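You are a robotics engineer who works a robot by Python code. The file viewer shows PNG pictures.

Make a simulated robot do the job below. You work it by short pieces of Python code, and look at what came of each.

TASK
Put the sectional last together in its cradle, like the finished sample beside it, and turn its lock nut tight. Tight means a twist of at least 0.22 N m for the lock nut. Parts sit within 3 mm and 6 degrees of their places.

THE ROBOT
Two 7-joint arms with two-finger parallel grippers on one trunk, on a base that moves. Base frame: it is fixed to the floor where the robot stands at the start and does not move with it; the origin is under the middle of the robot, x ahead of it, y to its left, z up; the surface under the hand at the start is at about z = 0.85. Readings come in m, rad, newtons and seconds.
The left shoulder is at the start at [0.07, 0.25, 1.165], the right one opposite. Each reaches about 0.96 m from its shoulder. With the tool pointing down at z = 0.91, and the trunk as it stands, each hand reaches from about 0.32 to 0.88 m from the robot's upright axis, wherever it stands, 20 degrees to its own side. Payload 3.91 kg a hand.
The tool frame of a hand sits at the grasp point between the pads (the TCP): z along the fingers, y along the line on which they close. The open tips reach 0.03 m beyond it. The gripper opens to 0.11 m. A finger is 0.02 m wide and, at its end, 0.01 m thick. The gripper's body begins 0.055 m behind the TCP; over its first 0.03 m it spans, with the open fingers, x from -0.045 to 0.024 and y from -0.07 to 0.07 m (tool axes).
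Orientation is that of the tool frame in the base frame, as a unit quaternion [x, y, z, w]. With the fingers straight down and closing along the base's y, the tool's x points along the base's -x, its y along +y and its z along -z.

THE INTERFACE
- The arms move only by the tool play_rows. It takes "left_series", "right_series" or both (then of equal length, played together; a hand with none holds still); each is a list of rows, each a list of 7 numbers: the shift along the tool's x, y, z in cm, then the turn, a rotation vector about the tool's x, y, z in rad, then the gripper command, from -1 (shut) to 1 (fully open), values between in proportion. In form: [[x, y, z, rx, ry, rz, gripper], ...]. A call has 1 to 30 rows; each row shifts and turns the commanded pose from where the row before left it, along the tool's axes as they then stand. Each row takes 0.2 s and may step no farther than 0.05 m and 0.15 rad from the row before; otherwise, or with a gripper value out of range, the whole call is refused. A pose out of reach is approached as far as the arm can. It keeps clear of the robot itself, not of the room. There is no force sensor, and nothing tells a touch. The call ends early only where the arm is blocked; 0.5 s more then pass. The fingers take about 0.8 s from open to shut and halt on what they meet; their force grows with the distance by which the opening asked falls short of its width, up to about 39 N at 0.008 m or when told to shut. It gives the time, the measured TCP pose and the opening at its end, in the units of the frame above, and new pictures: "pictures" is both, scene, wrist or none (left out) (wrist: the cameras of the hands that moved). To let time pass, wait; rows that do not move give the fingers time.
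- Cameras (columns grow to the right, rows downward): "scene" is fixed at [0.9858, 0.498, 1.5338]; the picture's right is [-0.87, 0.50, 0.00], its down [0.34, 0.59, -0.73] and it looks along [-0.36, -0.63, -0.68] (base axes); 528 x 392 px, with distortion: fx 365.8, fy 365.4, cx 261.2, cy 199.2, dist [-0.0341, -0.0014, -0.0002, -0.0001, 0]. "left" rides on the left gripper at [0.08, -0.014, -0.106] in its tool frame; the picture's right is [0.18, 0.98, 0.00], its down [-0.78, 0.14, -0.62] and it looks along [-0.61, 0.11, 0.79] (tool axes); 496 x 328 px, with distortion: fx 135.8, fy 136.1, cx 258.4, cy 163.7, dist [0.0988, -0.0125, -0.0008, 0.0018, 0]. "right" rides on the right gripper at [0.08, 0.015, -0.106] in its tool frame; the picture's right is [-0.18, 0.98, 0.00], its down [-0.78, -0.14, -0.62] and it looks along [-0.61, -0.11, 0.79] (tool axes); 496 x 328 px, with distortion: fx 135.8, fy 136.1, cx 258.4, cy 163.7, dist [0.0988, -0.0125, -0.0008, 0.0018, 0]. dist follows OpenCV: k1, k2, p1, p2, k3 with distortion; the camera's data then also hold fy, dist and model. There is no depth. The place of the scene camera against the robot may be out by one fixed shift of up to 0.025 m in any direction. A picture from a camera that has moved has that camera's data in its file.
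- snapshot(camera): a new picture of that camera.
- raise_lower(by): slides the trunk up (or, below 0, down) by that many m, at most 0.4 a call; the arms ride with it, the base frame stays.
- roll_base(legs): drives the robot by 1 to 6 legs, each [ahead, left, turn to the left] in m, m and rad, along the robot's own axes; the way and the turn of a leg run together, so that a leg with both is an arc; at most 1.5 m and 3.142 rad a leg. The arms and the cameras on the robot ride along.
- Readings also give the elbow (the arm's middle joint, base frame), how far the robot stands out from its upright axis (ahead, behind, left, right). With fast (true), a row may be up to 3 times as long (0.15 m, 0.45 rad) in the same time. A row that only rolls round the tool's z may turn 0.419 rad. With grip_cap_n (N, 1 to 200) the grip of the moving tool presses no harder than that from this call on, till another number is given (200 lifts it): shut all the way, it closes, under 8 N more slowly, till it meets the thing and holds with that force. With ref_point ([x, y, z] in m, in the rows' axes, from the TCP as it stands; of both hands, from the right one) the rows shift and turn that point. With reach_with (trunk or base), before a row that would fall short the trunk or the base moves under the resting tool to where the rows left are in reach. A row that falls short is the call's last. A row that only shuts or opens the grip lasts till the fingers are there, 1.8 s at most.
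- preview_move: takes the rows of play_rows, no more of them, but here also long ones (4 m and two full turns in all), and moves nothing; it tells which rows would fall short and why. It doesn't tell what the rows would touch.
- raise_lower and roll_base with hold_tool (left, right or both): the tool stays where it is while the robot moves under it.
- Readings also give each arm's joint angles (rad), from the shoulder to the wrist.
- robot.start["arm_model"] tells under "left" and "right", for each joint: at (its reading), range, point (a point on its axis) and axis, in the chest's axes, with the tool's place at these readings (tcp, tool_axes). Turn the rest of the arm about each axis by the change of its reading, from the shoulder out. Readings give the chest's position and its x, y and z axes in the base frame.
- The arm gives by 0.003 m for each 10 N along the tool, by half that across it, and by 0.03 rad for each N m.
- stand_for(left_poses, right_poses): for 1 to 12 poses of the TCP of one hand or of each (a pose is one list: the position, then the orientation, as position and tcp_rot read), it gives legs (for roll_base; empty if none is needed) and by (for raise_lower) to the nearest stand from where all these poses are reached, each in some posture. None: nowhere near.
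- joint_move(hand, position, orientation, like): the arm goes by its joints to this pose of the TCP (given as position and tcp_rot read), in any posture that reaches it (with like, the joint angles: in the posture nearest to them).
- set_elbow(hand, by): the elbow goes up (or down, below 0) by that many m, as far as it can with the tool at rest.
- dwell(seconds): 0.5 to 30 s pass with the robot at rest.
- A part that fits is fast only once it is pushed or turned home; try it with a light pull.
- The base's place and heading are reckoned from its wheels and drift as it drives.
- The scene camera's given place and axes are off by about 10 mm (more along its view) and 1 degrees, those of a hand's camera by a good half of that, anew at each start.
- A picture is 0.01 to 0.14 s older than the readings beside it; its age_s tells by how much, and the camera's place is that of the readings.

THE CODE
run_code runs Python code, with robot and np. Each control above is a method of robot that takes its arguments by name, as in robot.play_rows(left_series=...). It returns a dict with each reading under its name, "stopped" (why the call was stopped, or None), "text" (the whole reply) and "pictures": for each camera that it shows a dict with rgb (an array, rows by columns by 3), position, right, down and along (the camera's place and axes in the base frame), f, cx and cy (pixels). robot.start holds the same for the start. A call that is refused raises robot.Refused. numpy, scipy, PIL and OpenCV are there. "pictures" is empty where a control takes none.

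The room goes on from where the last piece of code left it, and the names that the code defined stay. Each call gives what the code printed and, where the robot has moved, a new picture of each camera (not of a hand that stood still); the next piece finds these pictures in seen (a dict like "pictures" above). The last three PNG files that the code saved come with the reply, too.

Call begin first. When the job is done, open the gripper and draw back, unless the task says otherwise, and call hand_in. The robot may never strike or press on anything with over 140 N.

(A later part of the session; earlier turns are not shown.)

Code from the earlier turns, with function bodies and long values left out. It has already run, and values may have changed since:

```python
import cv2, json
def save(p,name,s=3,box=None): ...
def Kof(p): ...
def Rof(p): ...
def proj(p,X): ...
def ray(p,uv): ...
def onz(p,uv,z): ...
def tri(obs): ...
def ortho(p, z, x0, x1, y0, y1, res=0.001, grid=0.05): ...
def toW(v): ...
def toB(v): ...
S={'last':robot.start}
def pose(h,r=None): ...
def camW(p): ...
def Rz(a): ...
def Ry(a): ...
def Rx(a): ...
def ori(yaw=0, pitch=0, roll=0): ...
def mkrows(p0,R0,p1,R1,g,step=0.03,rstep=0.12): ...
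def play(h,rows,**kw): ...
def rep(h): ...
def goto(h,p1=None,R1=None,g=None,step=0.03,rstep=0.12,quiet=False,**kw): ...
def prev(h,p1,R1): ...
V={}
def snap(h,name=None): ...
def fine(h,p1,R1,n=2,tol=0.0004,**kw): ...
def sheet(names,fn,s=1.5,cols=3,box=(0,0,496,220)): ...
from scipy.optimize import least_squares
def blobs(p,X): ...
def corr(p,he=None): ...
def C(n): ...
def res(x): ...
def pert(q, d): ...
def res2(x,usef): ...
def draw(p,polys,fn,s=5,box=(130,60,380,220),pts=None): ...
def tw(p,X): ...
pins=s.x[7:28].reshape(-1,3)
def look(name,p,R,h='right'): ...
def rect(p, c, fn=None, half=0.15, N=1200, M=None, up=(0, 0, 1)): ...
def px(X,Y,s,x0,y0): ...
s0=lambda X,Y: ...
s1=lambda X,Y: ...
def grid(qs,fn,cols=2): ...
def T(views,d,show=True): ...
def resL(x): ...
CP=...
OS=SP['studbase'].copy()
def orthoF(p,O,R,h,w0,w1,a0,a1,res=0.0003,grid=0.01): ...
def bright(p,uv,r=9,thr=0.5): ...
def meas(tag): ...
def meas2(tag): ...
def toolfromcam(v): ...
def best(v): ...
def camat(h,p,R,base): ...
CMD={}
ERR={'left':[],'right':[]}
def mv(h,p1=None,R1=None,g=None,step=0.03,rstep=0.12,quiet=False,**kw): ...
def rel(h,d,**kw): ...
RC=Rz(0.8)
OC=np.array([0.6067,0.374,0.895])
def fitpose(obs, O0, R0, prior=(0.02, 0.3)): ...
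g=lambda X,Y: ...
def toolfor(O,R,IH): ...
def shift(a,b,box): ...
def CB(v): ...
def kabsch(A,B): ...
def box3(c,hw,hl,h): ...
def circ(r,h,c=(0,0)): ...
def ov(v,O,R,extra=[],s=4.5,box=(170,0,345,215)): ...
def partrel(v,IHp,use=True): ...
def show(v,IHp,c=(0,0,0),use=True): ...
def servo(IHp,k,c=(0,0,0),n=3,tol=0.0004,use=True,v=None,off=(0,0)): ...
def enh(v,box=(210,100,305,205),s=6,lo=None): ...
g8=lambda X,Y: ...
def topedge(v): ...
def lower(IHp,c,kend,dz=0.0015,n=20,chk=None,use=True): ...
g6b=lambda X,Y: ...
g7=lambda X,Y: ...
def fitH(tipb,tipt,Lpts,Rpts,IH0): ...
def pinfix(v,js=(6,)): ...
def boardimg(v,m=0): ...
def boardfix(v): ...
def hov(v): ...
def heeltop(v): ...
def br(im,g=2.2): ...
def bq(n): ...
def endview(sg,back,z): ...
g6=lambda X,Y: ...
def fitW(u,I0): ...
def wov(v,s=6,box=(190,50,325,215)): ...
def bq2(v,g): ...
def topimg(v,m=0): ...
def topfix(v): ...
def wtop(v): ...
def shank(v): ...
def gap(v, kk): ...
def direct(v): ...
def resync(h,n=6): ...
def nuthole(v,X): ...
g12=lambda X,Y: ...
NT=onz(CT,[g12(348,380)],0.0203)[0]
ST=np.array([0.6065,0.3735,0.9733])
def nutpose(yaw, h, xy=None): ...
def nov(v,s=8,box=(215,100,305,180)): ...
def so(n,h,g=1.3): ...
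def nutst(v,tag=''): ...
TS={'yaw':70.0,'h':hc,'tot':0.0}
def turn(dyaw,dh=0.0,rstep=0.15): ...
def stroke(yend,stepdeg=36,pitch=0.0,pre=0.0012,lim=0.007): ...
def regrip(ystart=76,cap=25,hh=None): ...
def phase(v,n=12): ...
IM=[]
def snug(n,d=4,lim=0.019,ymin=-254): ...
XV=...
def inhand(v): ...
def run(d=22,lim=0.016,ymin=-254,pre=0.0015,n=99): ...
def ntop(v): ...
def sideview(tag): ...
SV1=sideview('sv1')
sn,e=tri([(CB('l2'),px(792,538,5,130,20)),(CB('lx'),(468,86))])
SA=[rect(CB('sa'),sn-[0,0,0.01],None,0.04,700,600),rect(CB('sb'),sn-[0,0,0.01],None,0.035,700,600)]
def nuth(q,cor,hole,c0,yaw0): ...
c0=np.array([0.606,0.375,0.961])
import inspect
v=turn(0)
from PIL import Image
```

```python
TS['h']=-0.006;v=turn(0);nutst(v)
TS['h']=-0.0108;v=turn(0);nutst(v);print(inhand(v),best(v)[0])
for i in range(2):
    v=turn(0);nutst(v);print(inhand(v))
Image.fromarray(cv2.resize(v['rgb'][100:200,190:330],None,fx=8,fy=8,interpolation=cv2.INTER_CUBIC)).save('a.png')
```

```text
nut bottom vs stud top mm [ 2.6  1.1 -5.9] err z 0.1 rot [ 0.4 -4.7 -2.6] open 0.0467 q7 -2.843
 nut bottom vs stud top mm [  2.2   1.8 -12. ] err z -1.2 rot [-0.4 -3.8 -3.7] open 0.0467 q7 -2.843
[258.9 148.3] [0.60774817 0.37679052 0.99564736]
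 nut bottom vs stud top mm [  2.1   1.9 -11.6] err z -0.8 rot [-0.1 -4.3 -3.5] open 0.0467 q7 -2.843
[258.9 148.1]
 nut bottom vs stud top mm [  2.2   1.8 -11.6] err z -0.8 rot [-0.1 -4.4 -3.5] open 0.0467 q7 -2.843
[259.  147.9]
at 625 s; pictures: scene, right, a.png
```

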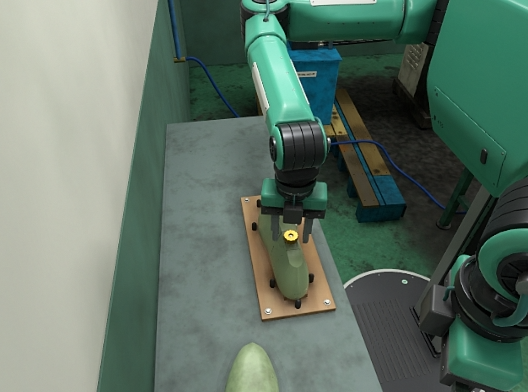

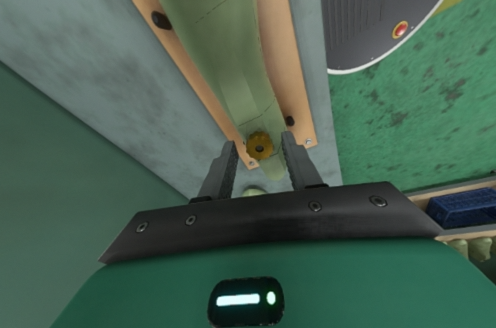

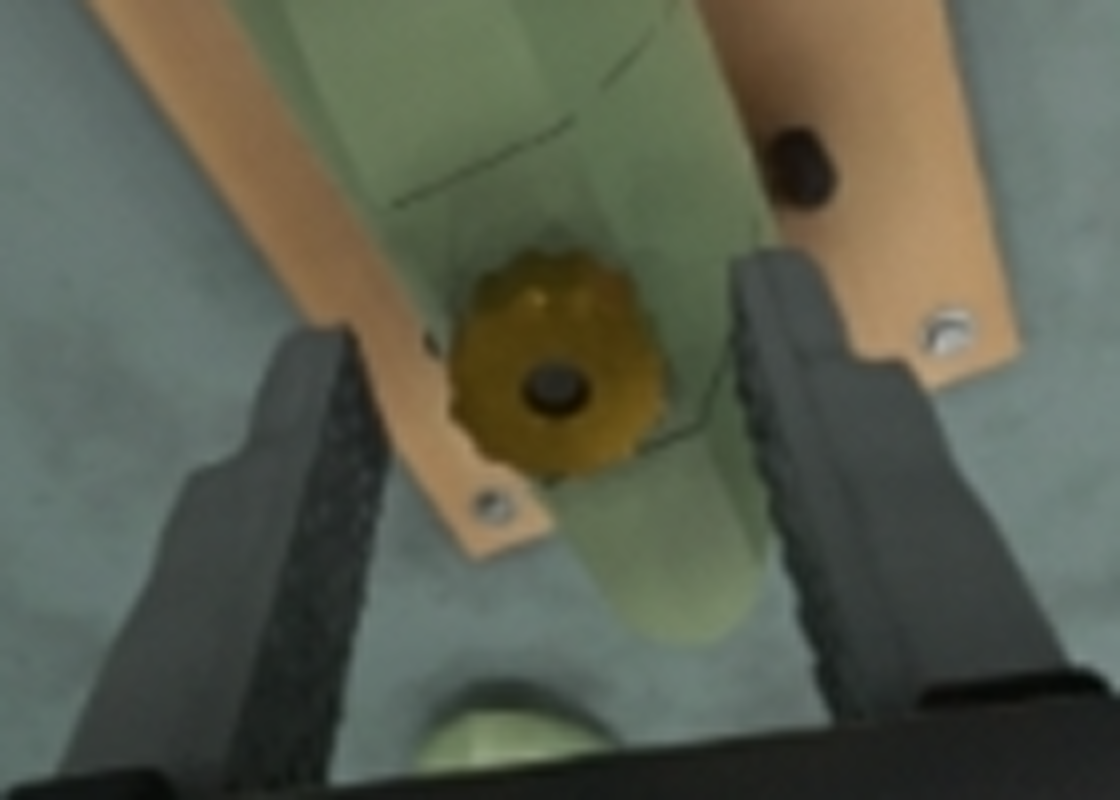

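```python
xy=np.array([0.6060,0.3742]);TS['h']=-0.0105
B=[]
for i in range(6):
    v=turn(-4);e=ERR['right'][-1];B.append(e[5])
    print('yaw %.0f lag %.1f'%(TS['yaw'],e[5]*1000),'err',np.round(e[:5]*1000,1),'tcp',np.round(best(v)[0],4),inhand(v),phase(v),S['last']['right_joint angles'][6])
print(np.mean(B[1:])*1000)
```

```text
yaw 72 lag 1.0 err [-0.3  0.3  0.1 -3.2 -1.7] tcp [0.6059 0.3742 0.9972] [257.8 149.5] (-4.0, 3.3) -2.773
yaw 68 lag 3.3 err [-0.4  1.9  0.4 -3.3 -0.9] tcp [0.6057 0.3758 0.9975] [257.6 149. ] (-7.2, 4.0) -2.707
yaw 64 lag -1.4 err [-0.1  0.4 -0.1 -1.2  1.2] tcp [0.606  0.3744 0.997 ] [258.5 148.7] (14.8, 6.2) -2.634
yaw 60 lag 3.2 err [-1.   1.5 -0.5 -1.9  3. ] tcp [0.6052 0.3754 0.9966] [258.1 149. ] (14.4, 4.0) -2.569
yaw 56 lag -0.8 err [-0.6  0.8  0.5  3.1  3. ] tcp [0.6055 0.3748 0.9976] [258.3 149.2] (9.4, 6.2) -2.496
yaw 52 lag 3.8 err [-0.   0.7 -0.9  1.7 -4.4] tcp [0.6061 0.3747 0.9962] [258.4 149.3] (-0.9, 5.9) -2.424
1.615013031832361
at 629 s; pictures: scene, right
```

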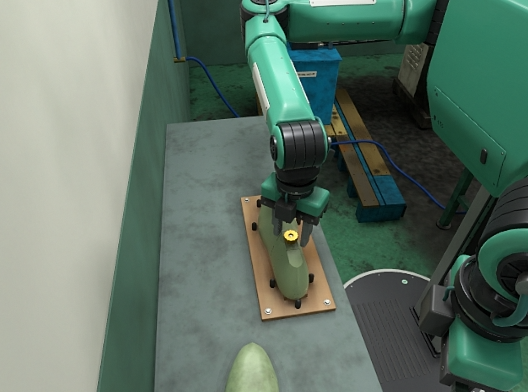

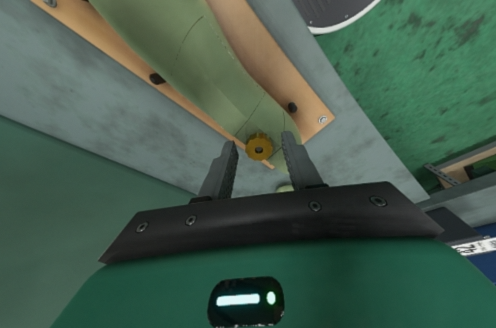

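```python
play('right',[[0,0,0,0,0,0,-1]],grip_cap_n=8);v=turn(0);nutst(v,'8N')
play('right',[[0,0,0,0,0,0,-1]]*2,grip_cap_n=35);v=turn(0);nutst(v,'35N');print(phase(v),inhand(v))
IM.clear();IM.append(v)
def step(n,d=4,lim=0.02):
    for i in range(n):
        v=turn(-d,-0.00125*d/360);TS['tot']+=d;e=ERR['right'][-1];IM.append(v)
        print('tot %.0f yaw %.0f lag %.1f'%(TS['tot'],TS['yaw'],e[5]*1000),'err',np.round(e[:5]*1000,1),'open',S['last']['right_opening'],inhand(v),phase(v),S['last']['right_joint angles'][6])
        if e[5]>lim or S['last']['stopped']: print('limit');break
    return v
v=step(8)
def crops(L,cols=5):
    grid([cv2.resize(x['rgb'][120:175,228:290],None,fx=5.5,fy=5.5,interpolation=cv2.INTER_CUBIC) for x in L],'a.png',cols)
crops(IM)
```

```text
8N nut bottom vs stud top mm [  0.4  -0.2 -10.5] err z -0.0 rot [-3.2  0.6  2.8] open 0.0275 q7 -2.429
35N nut bottom vs stud top mm [  0.8  -0.6 -11. ] err z -0.5 rot [ 3.6 -2.4  2.7] open 0.0267 q7 -2.429
(-0.1, 9.7) [258.4 148.8]
tot 1178 yaw 48 lag 11.6 err [ 0.3  0.4  0.6  3.2 -4.1] open 0.0268 [258.6 149.3] (-3.9, 5.5) -2.367
tot 1182 yaw 44 lag 7.3 err [ 0.5 -1.1  1.2  2.8 -1.4] open 0.0267 [258.7 149.9] (-2.4, 7.2) -2.292
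tot 1186 yaw 40 lag 6.3 err [-0.7 -1.   0.7  1.7 -1.6] open 0.0267 [258.7 149.8] (-7.9, 10.0) -2.22
tot 1190 yaw 36 lag 6.6 err [ 0.4  0.3  0.6 -1.4 -1. ] open 0.0267 [258.6 149.7] (-11.5, 9.4) -2.152
tot 1194 yaw 32 lag 4.6 err [ 0.1  0.8 -0.2 -2.7  2.3] open 0.0266 [258.6 149.4] (12.4, 10.8) -2.082
tot 1198 yaw 28 lag 9.5 err [-0.1  0.8  0.7 -2.2  3. ] open 0.0266 [258.7 149.9] (11.0, 6.6) -2.019
tot 1202 yaw 24 lag 14.7 err [0.3 0.4 0.5 1.3 2.2] open 0.0266 [258.7 149.9] (9.1, 7.7) -1.955
tot 1206 yaw 20 lag 6.2 err [-0.2  1.2 -0.1  2.  -0.8] open 0.0266 [258.7 149.9] (8.6, 6.2) -1.874
at 636 s; pictures: scene, right, a.png
```

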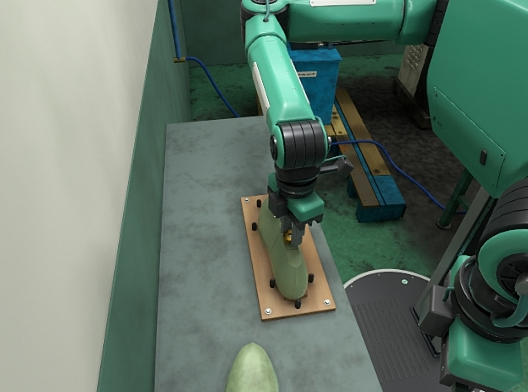

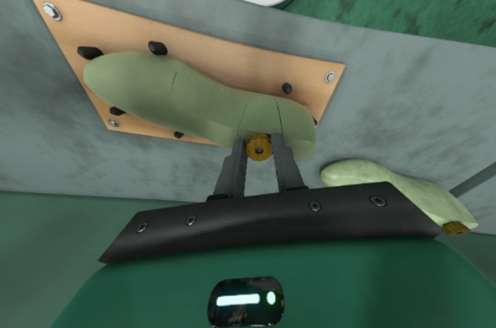

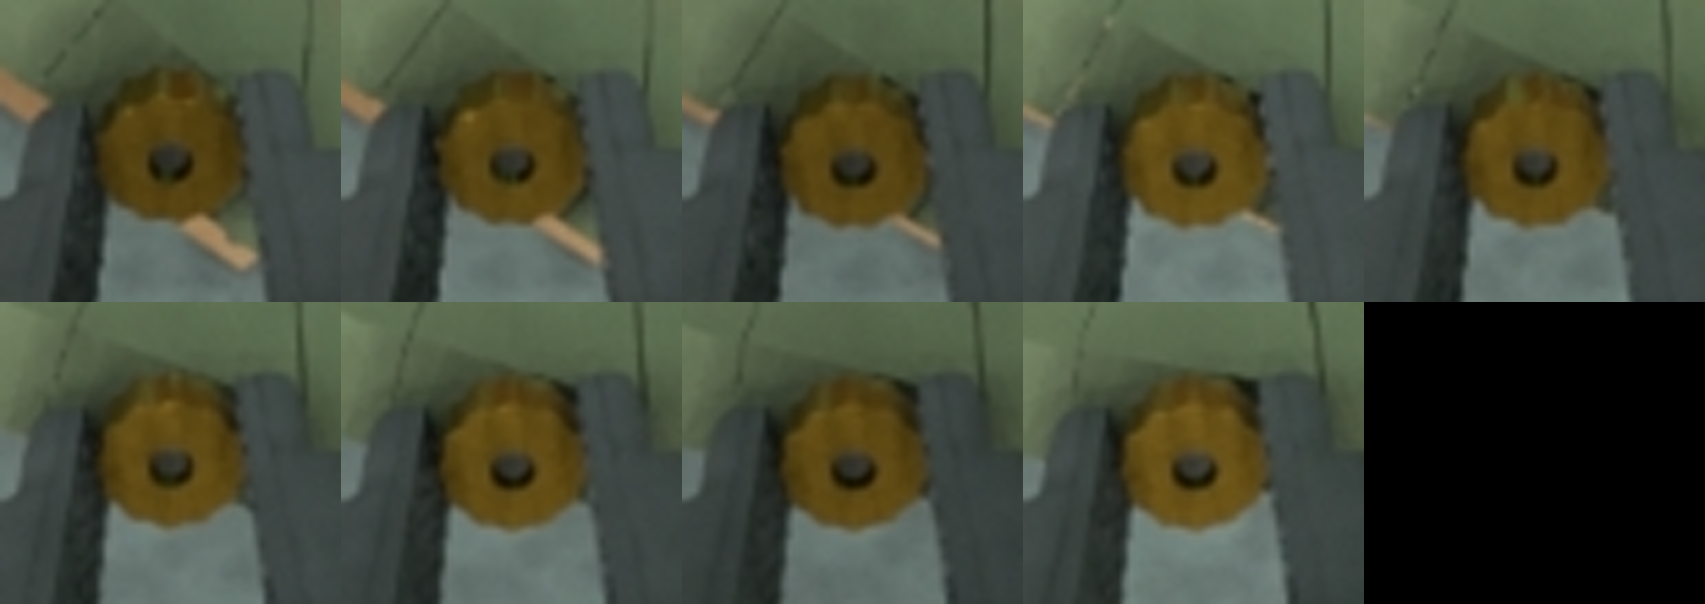

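```python
play('right',[[0,0,0,0,0,0,-1]]*2,grip_cap_n=200);v=turn(0);nutst(v,'39N');print(phase(v),inhand(v))
IM.clear();IM.append(v)
v=step(9,lim=0.022)
crops(IM)
```

```text
39N nut bottom vs stud top mm [ -0.2  -0.8 -11.3] err z -0.7 rot [0.8 0.7 0.6] open 0.0265 q7 -1.868
(8.1, 7.4) [258.7 149.9]
tot 1210 yaw 16 lag 10.4 err [0.1 0.4 0.1 1.8 0.5] open 0.0265 [258.7 150. ] (8.6, 7.1) -1.808
tot 1214 yaw 12 lag 10.5 err [ 0.1  0.7 -0.3 -0.6 -0.1] open 0.0265 [258.7 150. ] (8.6, 7.6) -1.738
tot 1218 yaw 8 lag 11.3 err [ 0.2  1.3  0.4  1.  -0.8] open 0.0265 [258.7 150. ] (8.5, 6.8) -1.672
tot 1222 yaw 4 lag 14.8 err [-0.2  0.9  0.5 -0.4  2.9] open 0.0265 [258.7 150. ] (8.4, 6.5) -1.604
tot 1226 yaw 0 lag 10.0 err [0.3 1.3 0.2 2.3 2.6] open 0.0265 [258.7 150. ] (8.4, 7.3) -1.531
tot 1230 yaw -4 lag 11.1 err [ 0.1  1.  -0.5  3.1 -3.8] open 0.0265 [258.7 150. ] (8.0, 7.4) -1.459
tot 1234 yaw -8 lag 13.0 err [ 0.1  0.8  0.6  1.6 -1.5] open 0.0265 [258.7 150. ] (7.3, 7.2) -1.393
tot 1238 yaw -12 lag 16.2 err [ 0.2  0.2 -0.2  3.4  1.8] open 0.0265 [258.7 150. ] (7.7, 7.0) -1.328
tot 1242 yaw -16 lag 14.5 err [0.3 1.  0.3 1.8 1.3] open 0.0265 [258.7 150. ] (7.3, 7.5) -1.255
at 642 s; pictures: scene, right, a.png
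```

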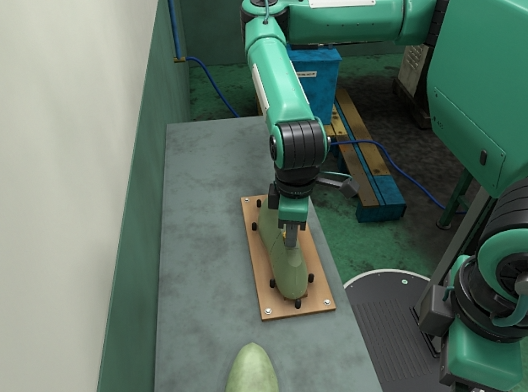

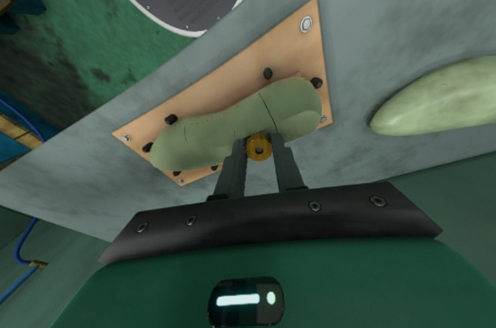

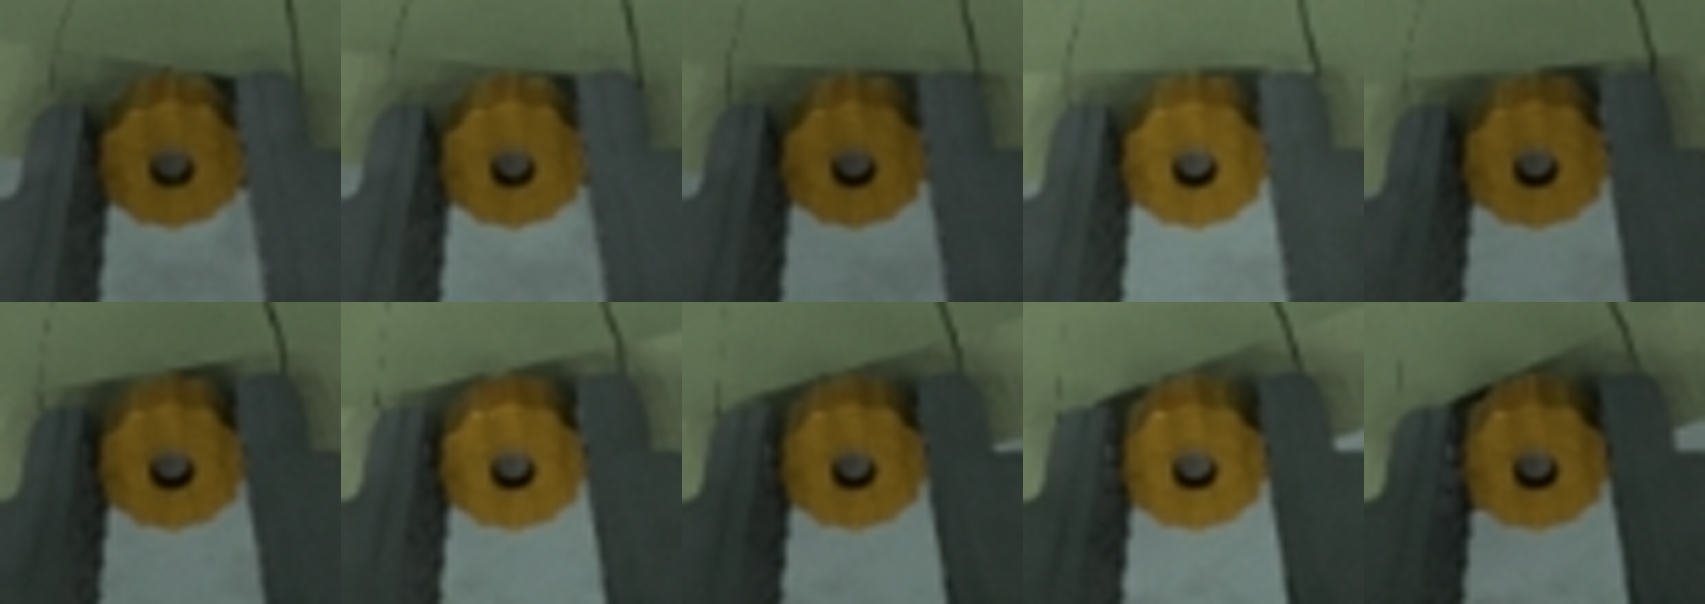

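```python
IM.clear()
v=step(3,lim=0.019)
r=robot.dwell(seconds=1.0)
v=turn(0);nutst(v,'hold');print(phase(v));IM.append(v)
crops(IM)
```

```text
tot 1246 yaw -20 lag 15.8 err [0.  0.6 0.  2.8 3.1] open 0.0265 [258.7 150. ] (8.2, 6.5) -1.187
tot 1250 yaw -24 lag 17.3 err [0.1 1.2 0.7 4.1 2.1] open 0.0265 [258.7 150.1] (8.0, 8.1) -1.119
tot 1254 yaw -28 lag 18.6 err [0.3 1.1 0.1 5.6 1.4] open 0.0266 [258.8 150.1] (7.2, 9.2) -1.051
hold nut bottom vs stud top mm [  0.8   0.  -10.1] err z 0.7 rot [6.5 0.9 6.1] open 0.0266 q7 -1.038
(6.7, 8.2)
at 645 s; pictures: scene, right, a.png
```

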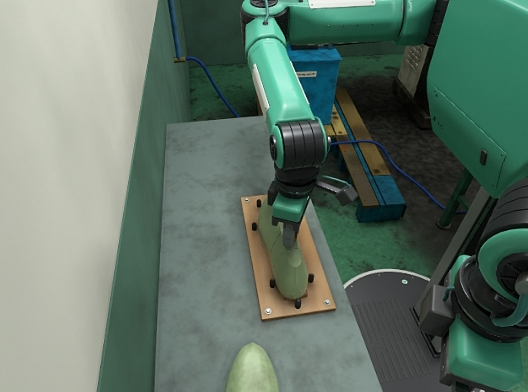

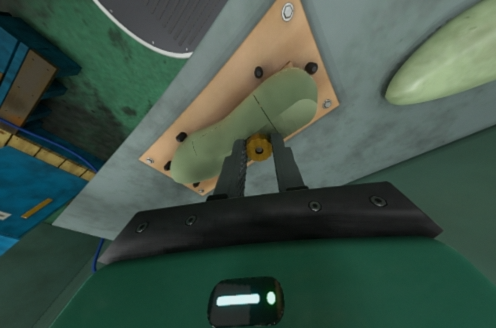

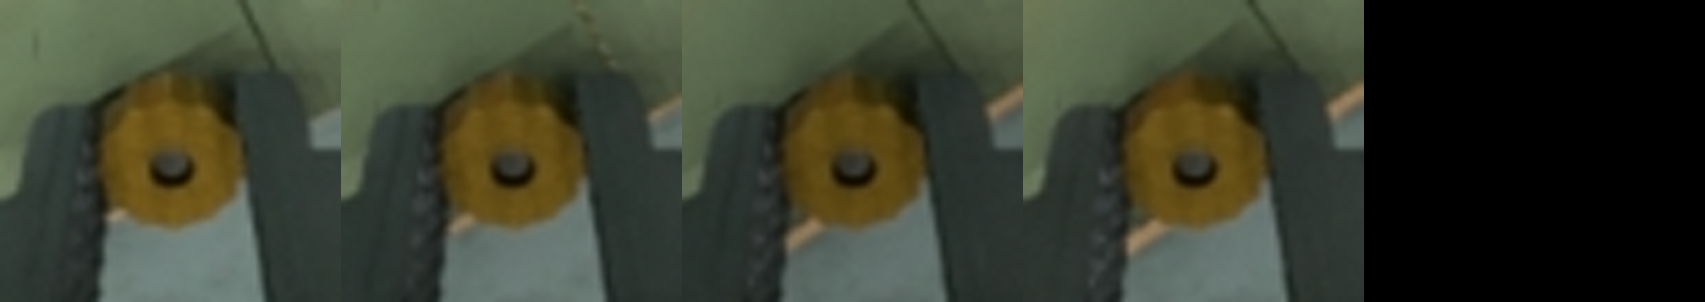

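```python
play('right',[[0,0,0,0,0,0,-0.15]]*4)
v=turn(0);nutst(v,'released');print(inhand(v),phase(v))
L=sideview('fin')
grid([cv2.resize(x,(590,505)) for x in L],'a.png',3)
```

```text
released nut bottom vs stud top mm [  0.4  -0.3 -10.4] err z 0.3 rot [ 4.5  1.5 -2. ] open 0.0463 q7 -1.03
[259.5 149.6] (2.9, 9.9)
right cmd [0.6   0.36  1.035] err mm [1.  0.3 1.9] mrad [0.3 0.4 1.4] open 0.1099 q7 -0.977
right cmd [0.615 0.362 1.035] err mm [0.2 0.5 0.5] mrad [2.5 0.3 0.2] open 0.1099 q7 -0.813
Traceback (most recent call last):
  File "code110", line 4, in <module>
    grid([cv2.resize(x,(590,505)) for x in L],'a.png',3)
          ~~~~~~~~~~^^^^^^^^^^^^^
cv2.error: OpenCV(4.12.0) :-1: error: (-5:Bad argument) in function 'resize'
> Overload resolution failed:
>  - src is not a numpy array, neither a scalar
>  - Expected Ptr<cv::UMat> for argument 'src'
at 653 s; pictures: scene, right
```

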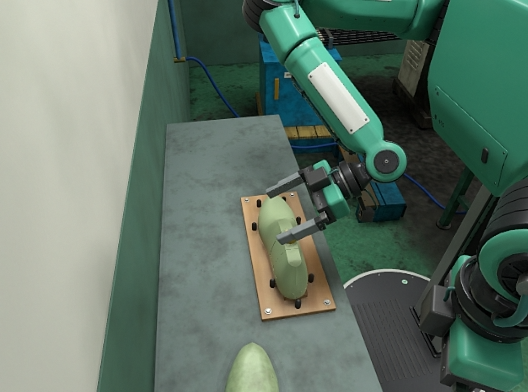

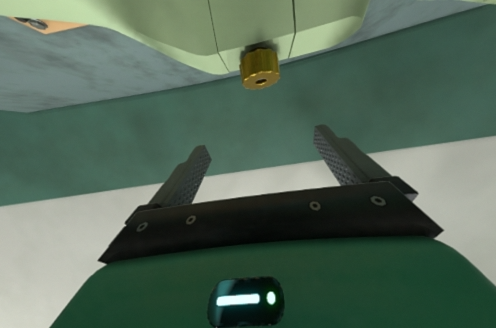

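```python
print(type(L[0]))
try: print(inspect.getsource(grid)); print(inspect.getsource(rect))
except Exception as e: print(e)
grid(L[:2],'a.png',2);grid(L[2:],'b.png',1)
```

```text
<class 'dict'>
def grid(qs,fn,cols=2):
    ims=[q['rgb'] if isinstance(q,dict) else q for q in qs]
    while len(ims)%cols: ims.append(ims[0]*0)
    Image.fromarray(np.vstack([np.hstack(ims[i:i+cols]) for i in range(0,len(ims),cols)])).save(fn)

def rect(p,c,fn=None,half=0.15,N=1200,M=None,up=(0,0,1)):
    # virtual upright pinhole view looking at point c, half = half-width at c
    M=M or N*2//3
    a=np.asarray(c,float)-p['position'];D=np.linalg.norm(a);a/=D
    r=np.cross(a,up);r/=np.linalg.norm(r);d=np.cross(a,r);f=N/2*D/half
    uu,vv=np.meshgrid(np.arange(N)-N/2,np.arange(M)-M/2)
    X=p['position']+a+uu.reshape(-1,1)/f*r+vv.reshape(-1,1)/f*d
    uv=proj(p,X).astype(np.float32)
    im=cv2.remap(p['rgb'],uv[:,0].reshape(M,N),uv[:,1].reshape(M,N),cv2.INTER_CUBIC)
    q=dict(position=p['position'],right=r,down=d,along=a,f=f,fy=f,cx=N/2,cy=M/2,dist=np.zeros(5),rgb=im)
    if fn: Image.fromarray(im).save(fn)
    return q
at 653 s; pictures: a.png, b.png
```

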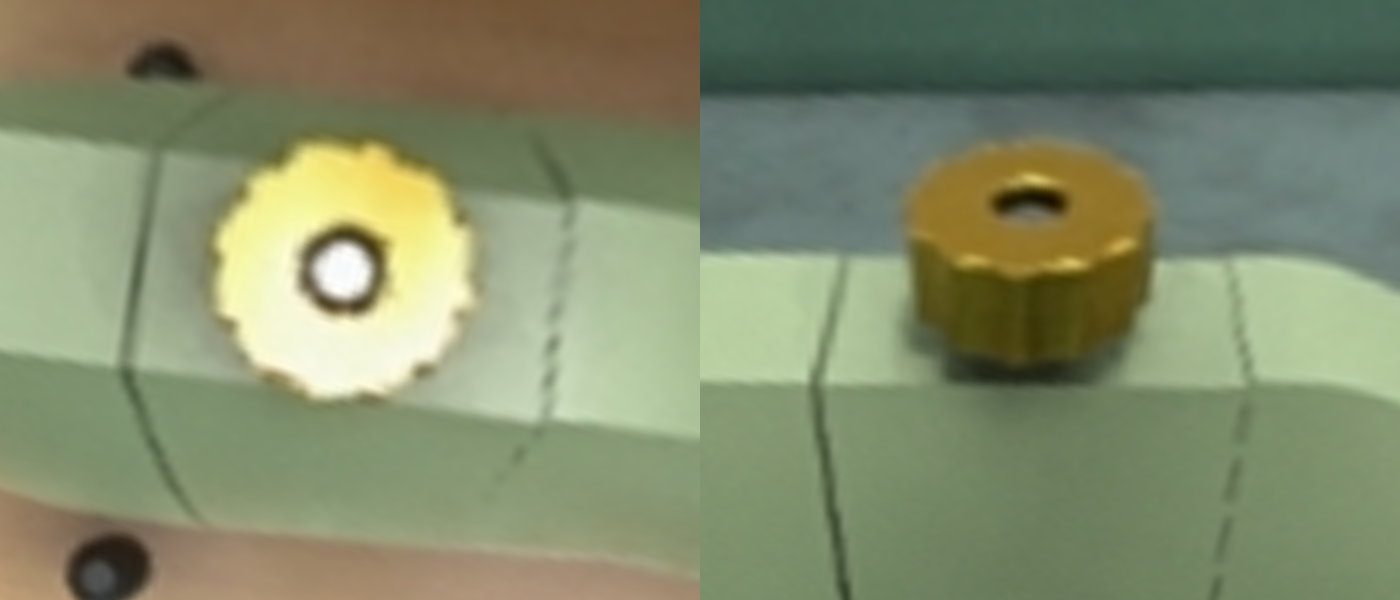

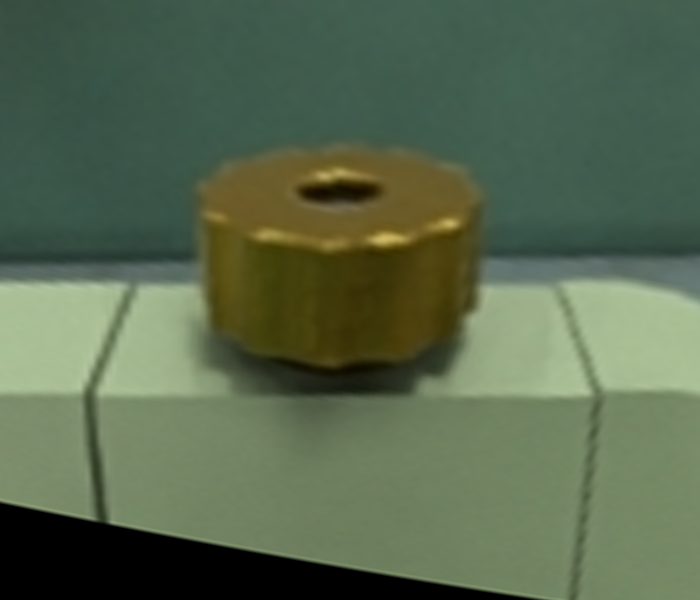

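```python
V['f1']=mv('right',[0.60,0.33,1.06],ori(0,45))
V['f2']=mv('right',[0.58,0.32,1.06],ori(0,20))
V['f3']=mv('right',[0.66,0.32,1.10],ori(0))
q1=rect(CB('f1'),[0.606,0.32,0.90],None,0.17,1400,800)
q2=rect(CB('f2'),[0.606,0.32,0.90],None,0.19,1400,800)
q3=rect(CB('f3'),[0.606,0.32,0.88],None,0.21,1400,800,up=(1,0,0))
grid([q1],'a.png',1);grid([q2],'b.png',1);grid([q3],'c.png',1)
```

```text
right cmd [0.6  0.33 1.06] err mm [-0.9 -0.5  1.2] mrad [ 0.8 -0.8 -0.1] open 0.1099 q7 -0.965
right cmd [0.58 0.32 1.06] err mm [ 0.9 -0.4  1.4] mrad [ 4.9  1.5 -1.8] open 0.1099 q7 -1.225
right cmd [0.66 0.32 1.1 ] err mm [ 1.   1.8 -0.1] mrad [1.3 0.6 0.1] open 0.1099 q7 -1.707
at 657 s; pictures: scene, right, a.png, b.png, c.png
```

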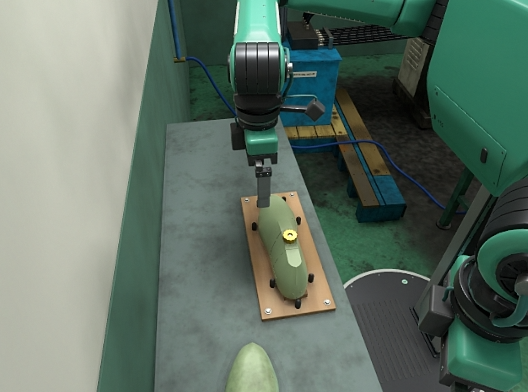

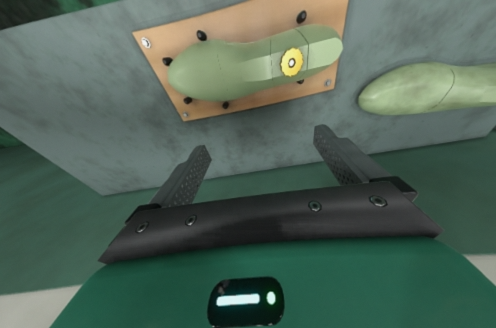

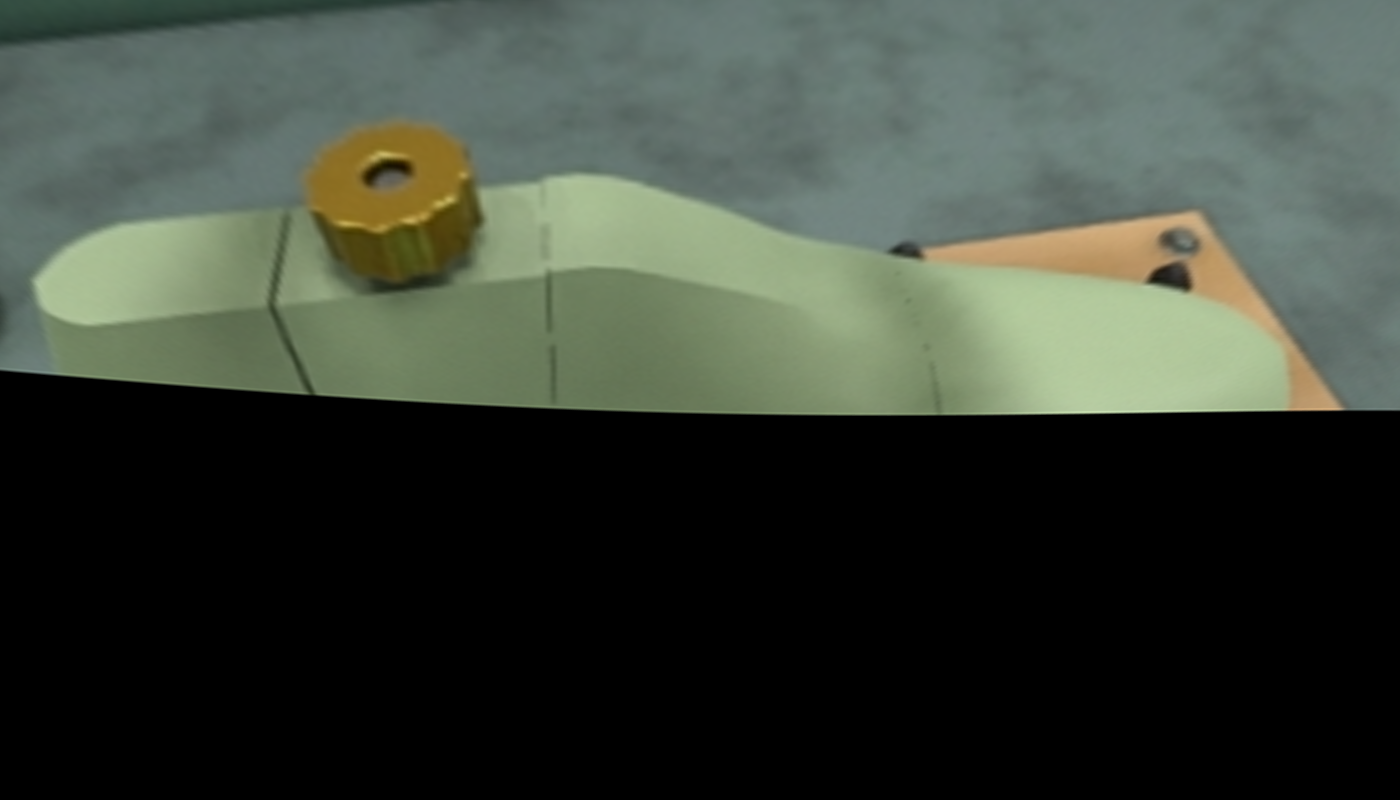

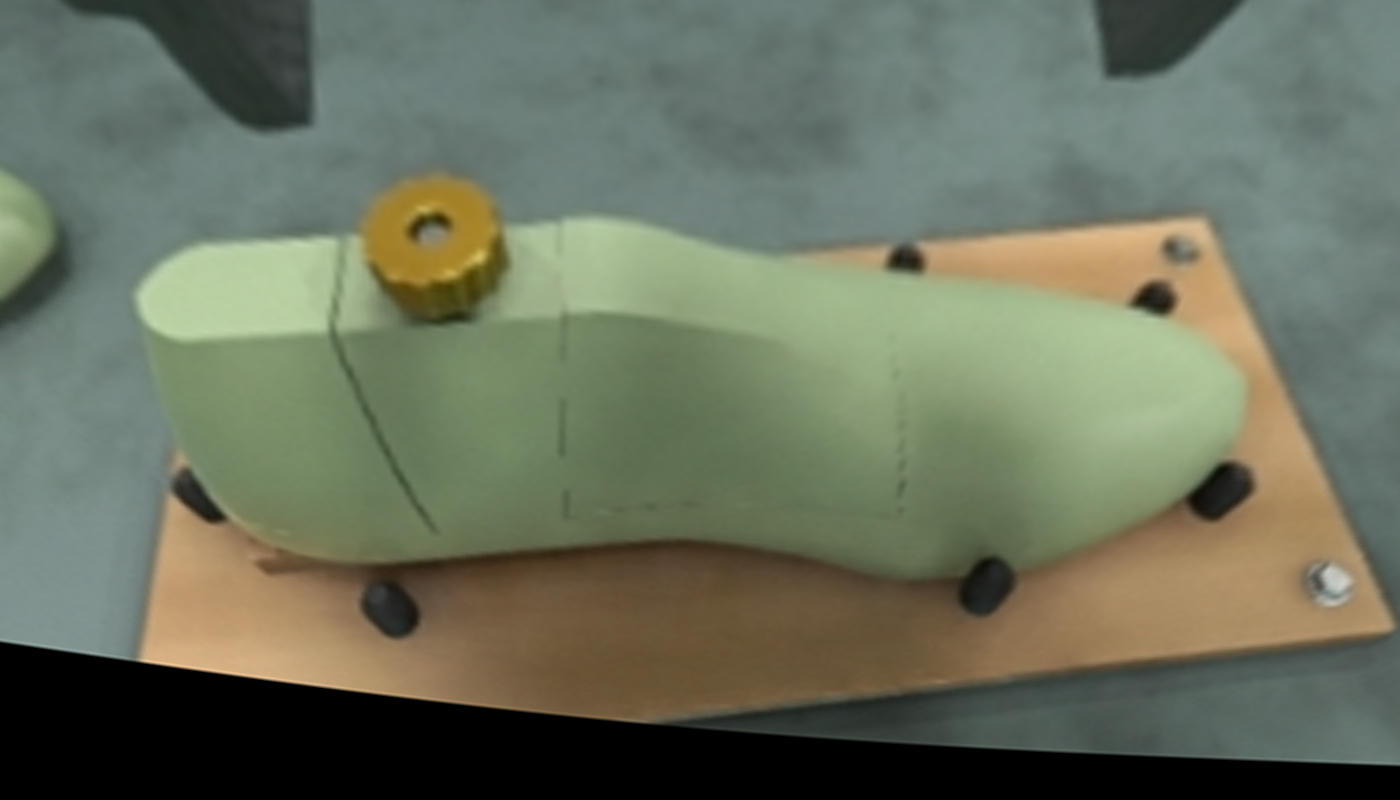

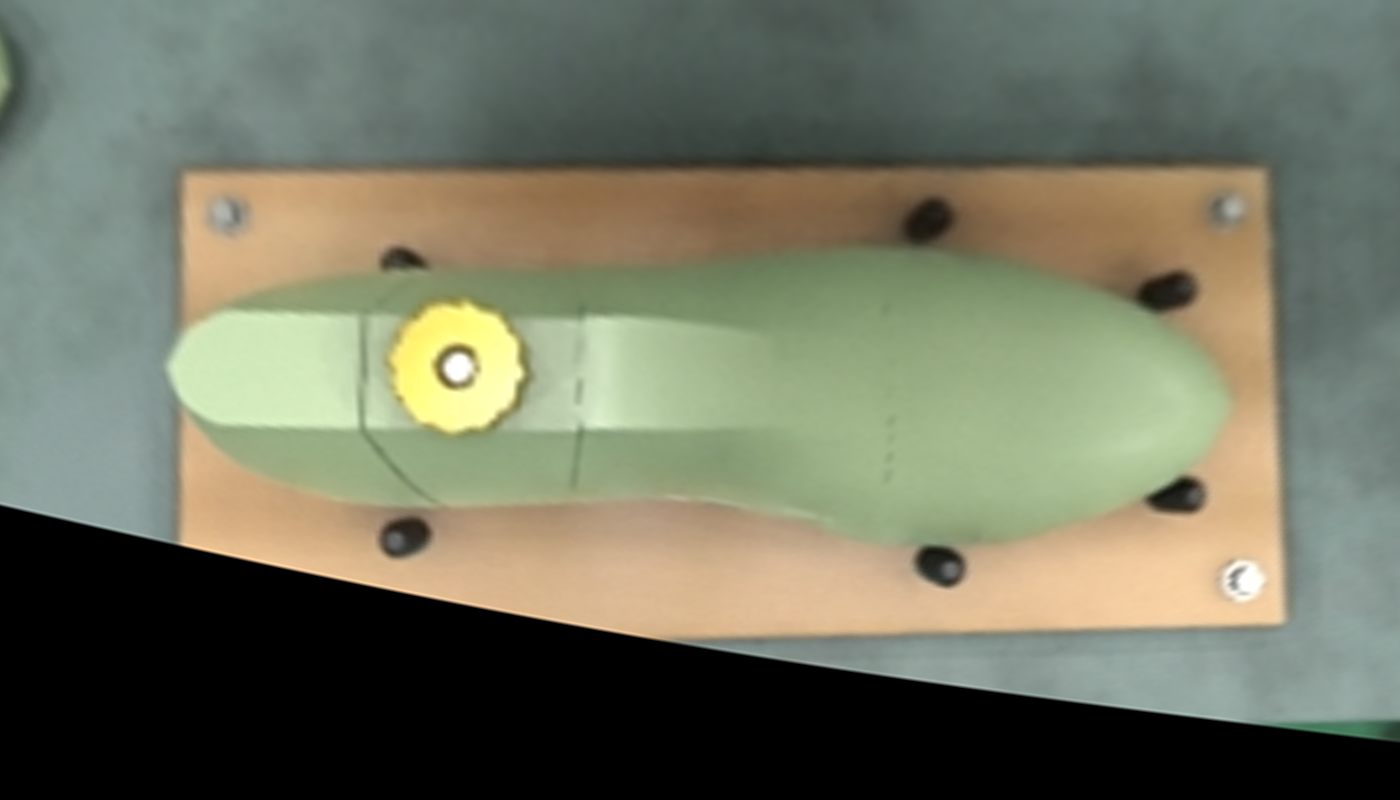

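```python
def topviews(tag):
    out=[]
    for j,uu in enumerate([0.385,0.23]):
        R=ori(0,-10);pc_=np.array([0.606,uu,1.19]);pt=pc_-R@np.array([0.08,0.015,-0.106])
        V[tag+str(j)]=mv('right',pt,R)
    return
topviews('tv')
print(CB('tv0')['position'],CB('tv1')['position'])
a=ortho(CB('tv0'),0.961,0.57,0.64,0.31,0.45,res=0.0001,grid=0.01)
b=ortho(CB('tv0'),0.885,0.53,0.68,0.17,0.46,res=0.0002,grid=0.01)
c=ortho(CB('tv1'),0.885,0.53,0.68,0.17,0.46,res=0.0002,grid=0.01)
grid([a],'a.png',1);grid([b],'b.png',1);grid([c],'c.png',1)
print(pins if 'pins' in globals() else None);print(CP);print(OC,RC,OS)
```

```text
right cmd [0.6664 0.37   1.0717] err mm [0.6 1.1 1.8] mrad [-2.5 -3.4 -0.8] open 0.1099 q7 -1.787
right cmd [0.6664 0.215  1.0717] err mm [1.8 0.4 0.5] mrad [ 4.9 -4.   0. ] open 0.1099 q7 -1.911
[0.61214474 0.38380088 1.18126516] [0.61325001 0.22729862 1.18010242]
[[0.57780655 0.16987947 0.86970803]
 [0.6418564  0.17117101 0.8700866 ]
 [0.66398496 0.24750217 0.86966883]
 [0.55597045 0.24505661 0.86984249]
 [0.56523257 0.40950262 0.87024396]
 [0.64688767 0.41041402 0.87007249]
 [0.60480475 0.46488331 0.87201803]]
{'board++': array([0.68021826, 0.48198927, 0.86096805]), 'board-+': array([0.53032244, 0.47990163, 0.86042194]), 'pad--': array([0.58353255, 0.39707959, 0.87367351]), 'pad+-': array([0.6300967 , 0.39727322, 0.87410438]), 'pad-+': array([0.58235574, 0.44803034, 0.87350396]), 'padb--': array([0.58350513, 0.39604752, 0.86345601]), 'pintop4': array([0.56621658, 0.40981288, 0.88225812]), 'nut': array([0.59859719, 0.53996814, 0.86495476])}
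[0.6067 0.374  0.895 ] [[ 0.99990252 -0.01396218  0.        ]
 [ 0.01396218  0.99990252  0.        ]
 [ 0.          0.          1.        ]] [0.57799936 0.00270371 0.87598595]
at 659 s; pictures: scene, right, a.png, b.png, c.png
```

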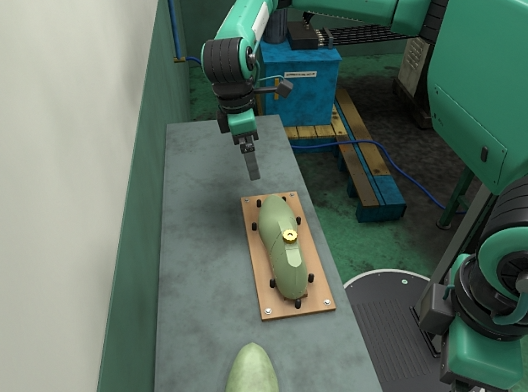

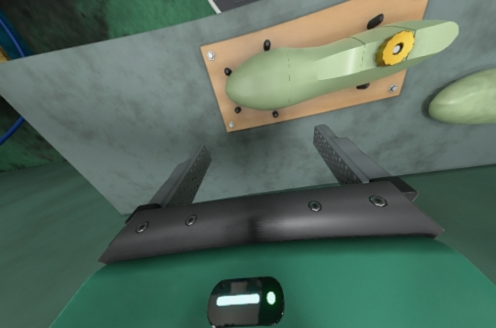

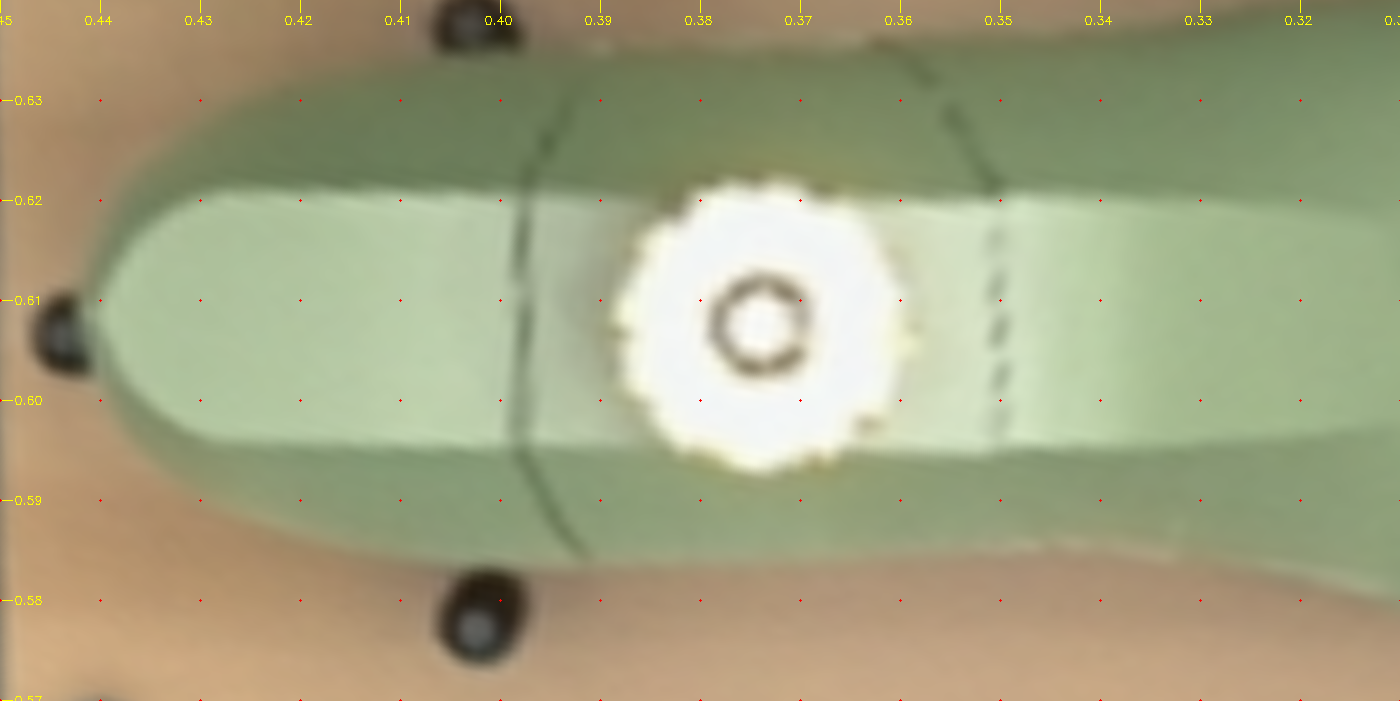

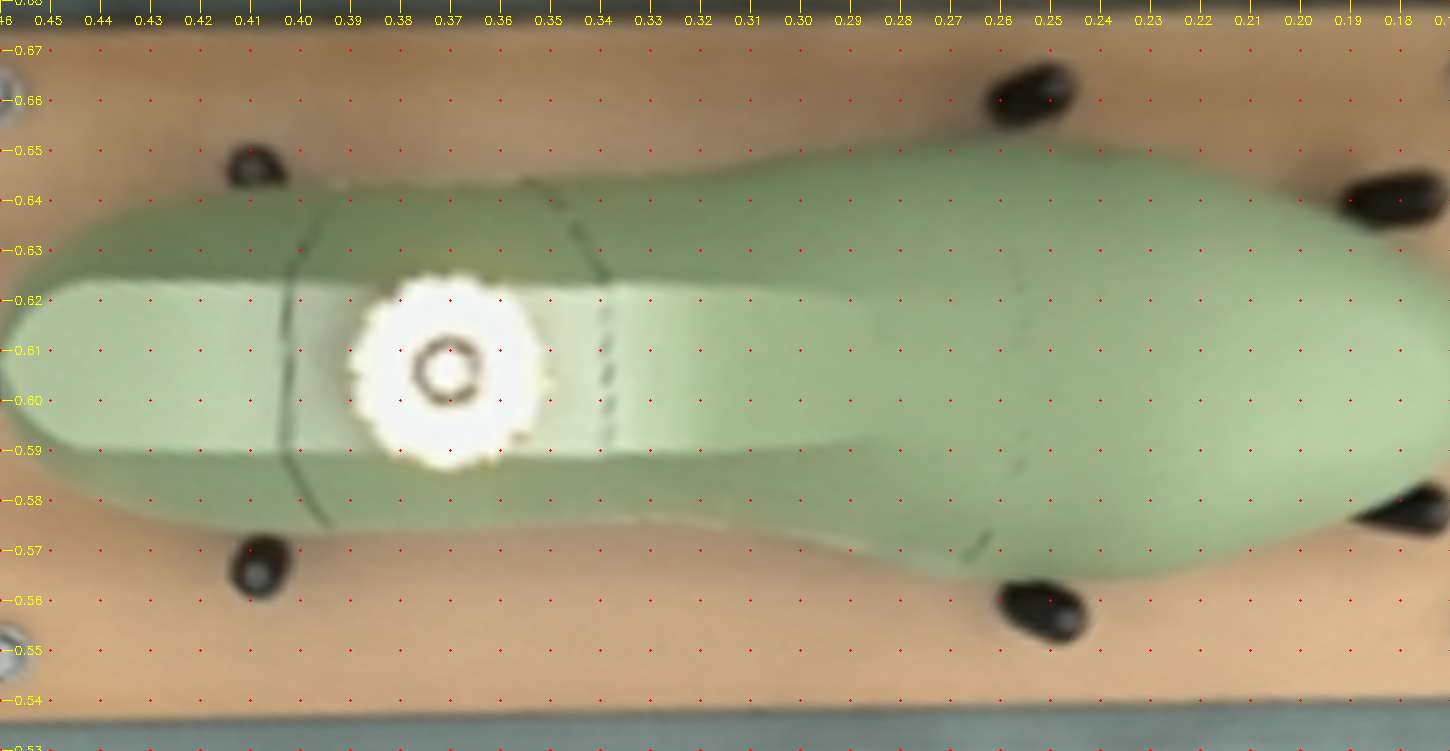

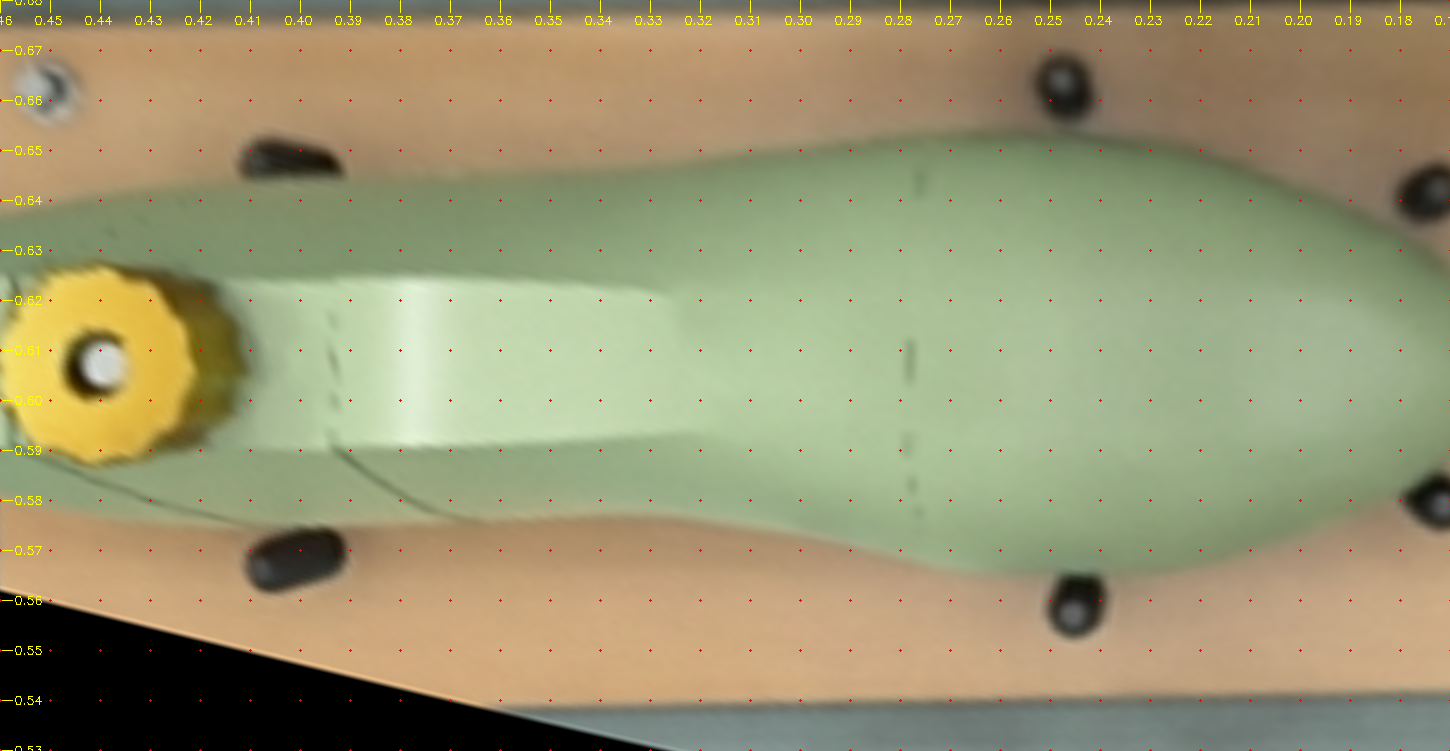

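```python
mv('right',[0.606,0.425,1.08],ori(-90),g=1)
mv('right',[0.6057,0.425,0.99],ori(-90),step=0.02)
V['e0']=mv('right',[0.6057,0.425,0.95],ori(-90),step=0.012)
grid([rect(CB('e0'),[0.606,0.42,0.92],None,0.09,1200,1000)],'a.png',1)
sc_=corr(snap('scene'));grid([rect(sc_,[0.606,0.40,0.94],None,0.14,1000,900)],'b.png',1)
```

```text
right cmd [0.606 0.425 1.08 ] err mm [-0.5  0.4  1.2] mrad [ 0.5  2.6 -6.5] open 0.1099 q7 0.044
right cmd [0.6057 0.425  0.99  ] err mm [ 0.4 -1.5 -0.6] mrad [ 0.7  3.1 -3.4] open 0.1099 q7 0.058
right cmd [0.6057 0.425  0.95  ] err mm [-0.5 -1.2 -1.3] mrad [ 2.3  4.9 -3.6] open 0.1099 q7 0.061
at 665 s; pictures: scene, right, a.png, b.png
```

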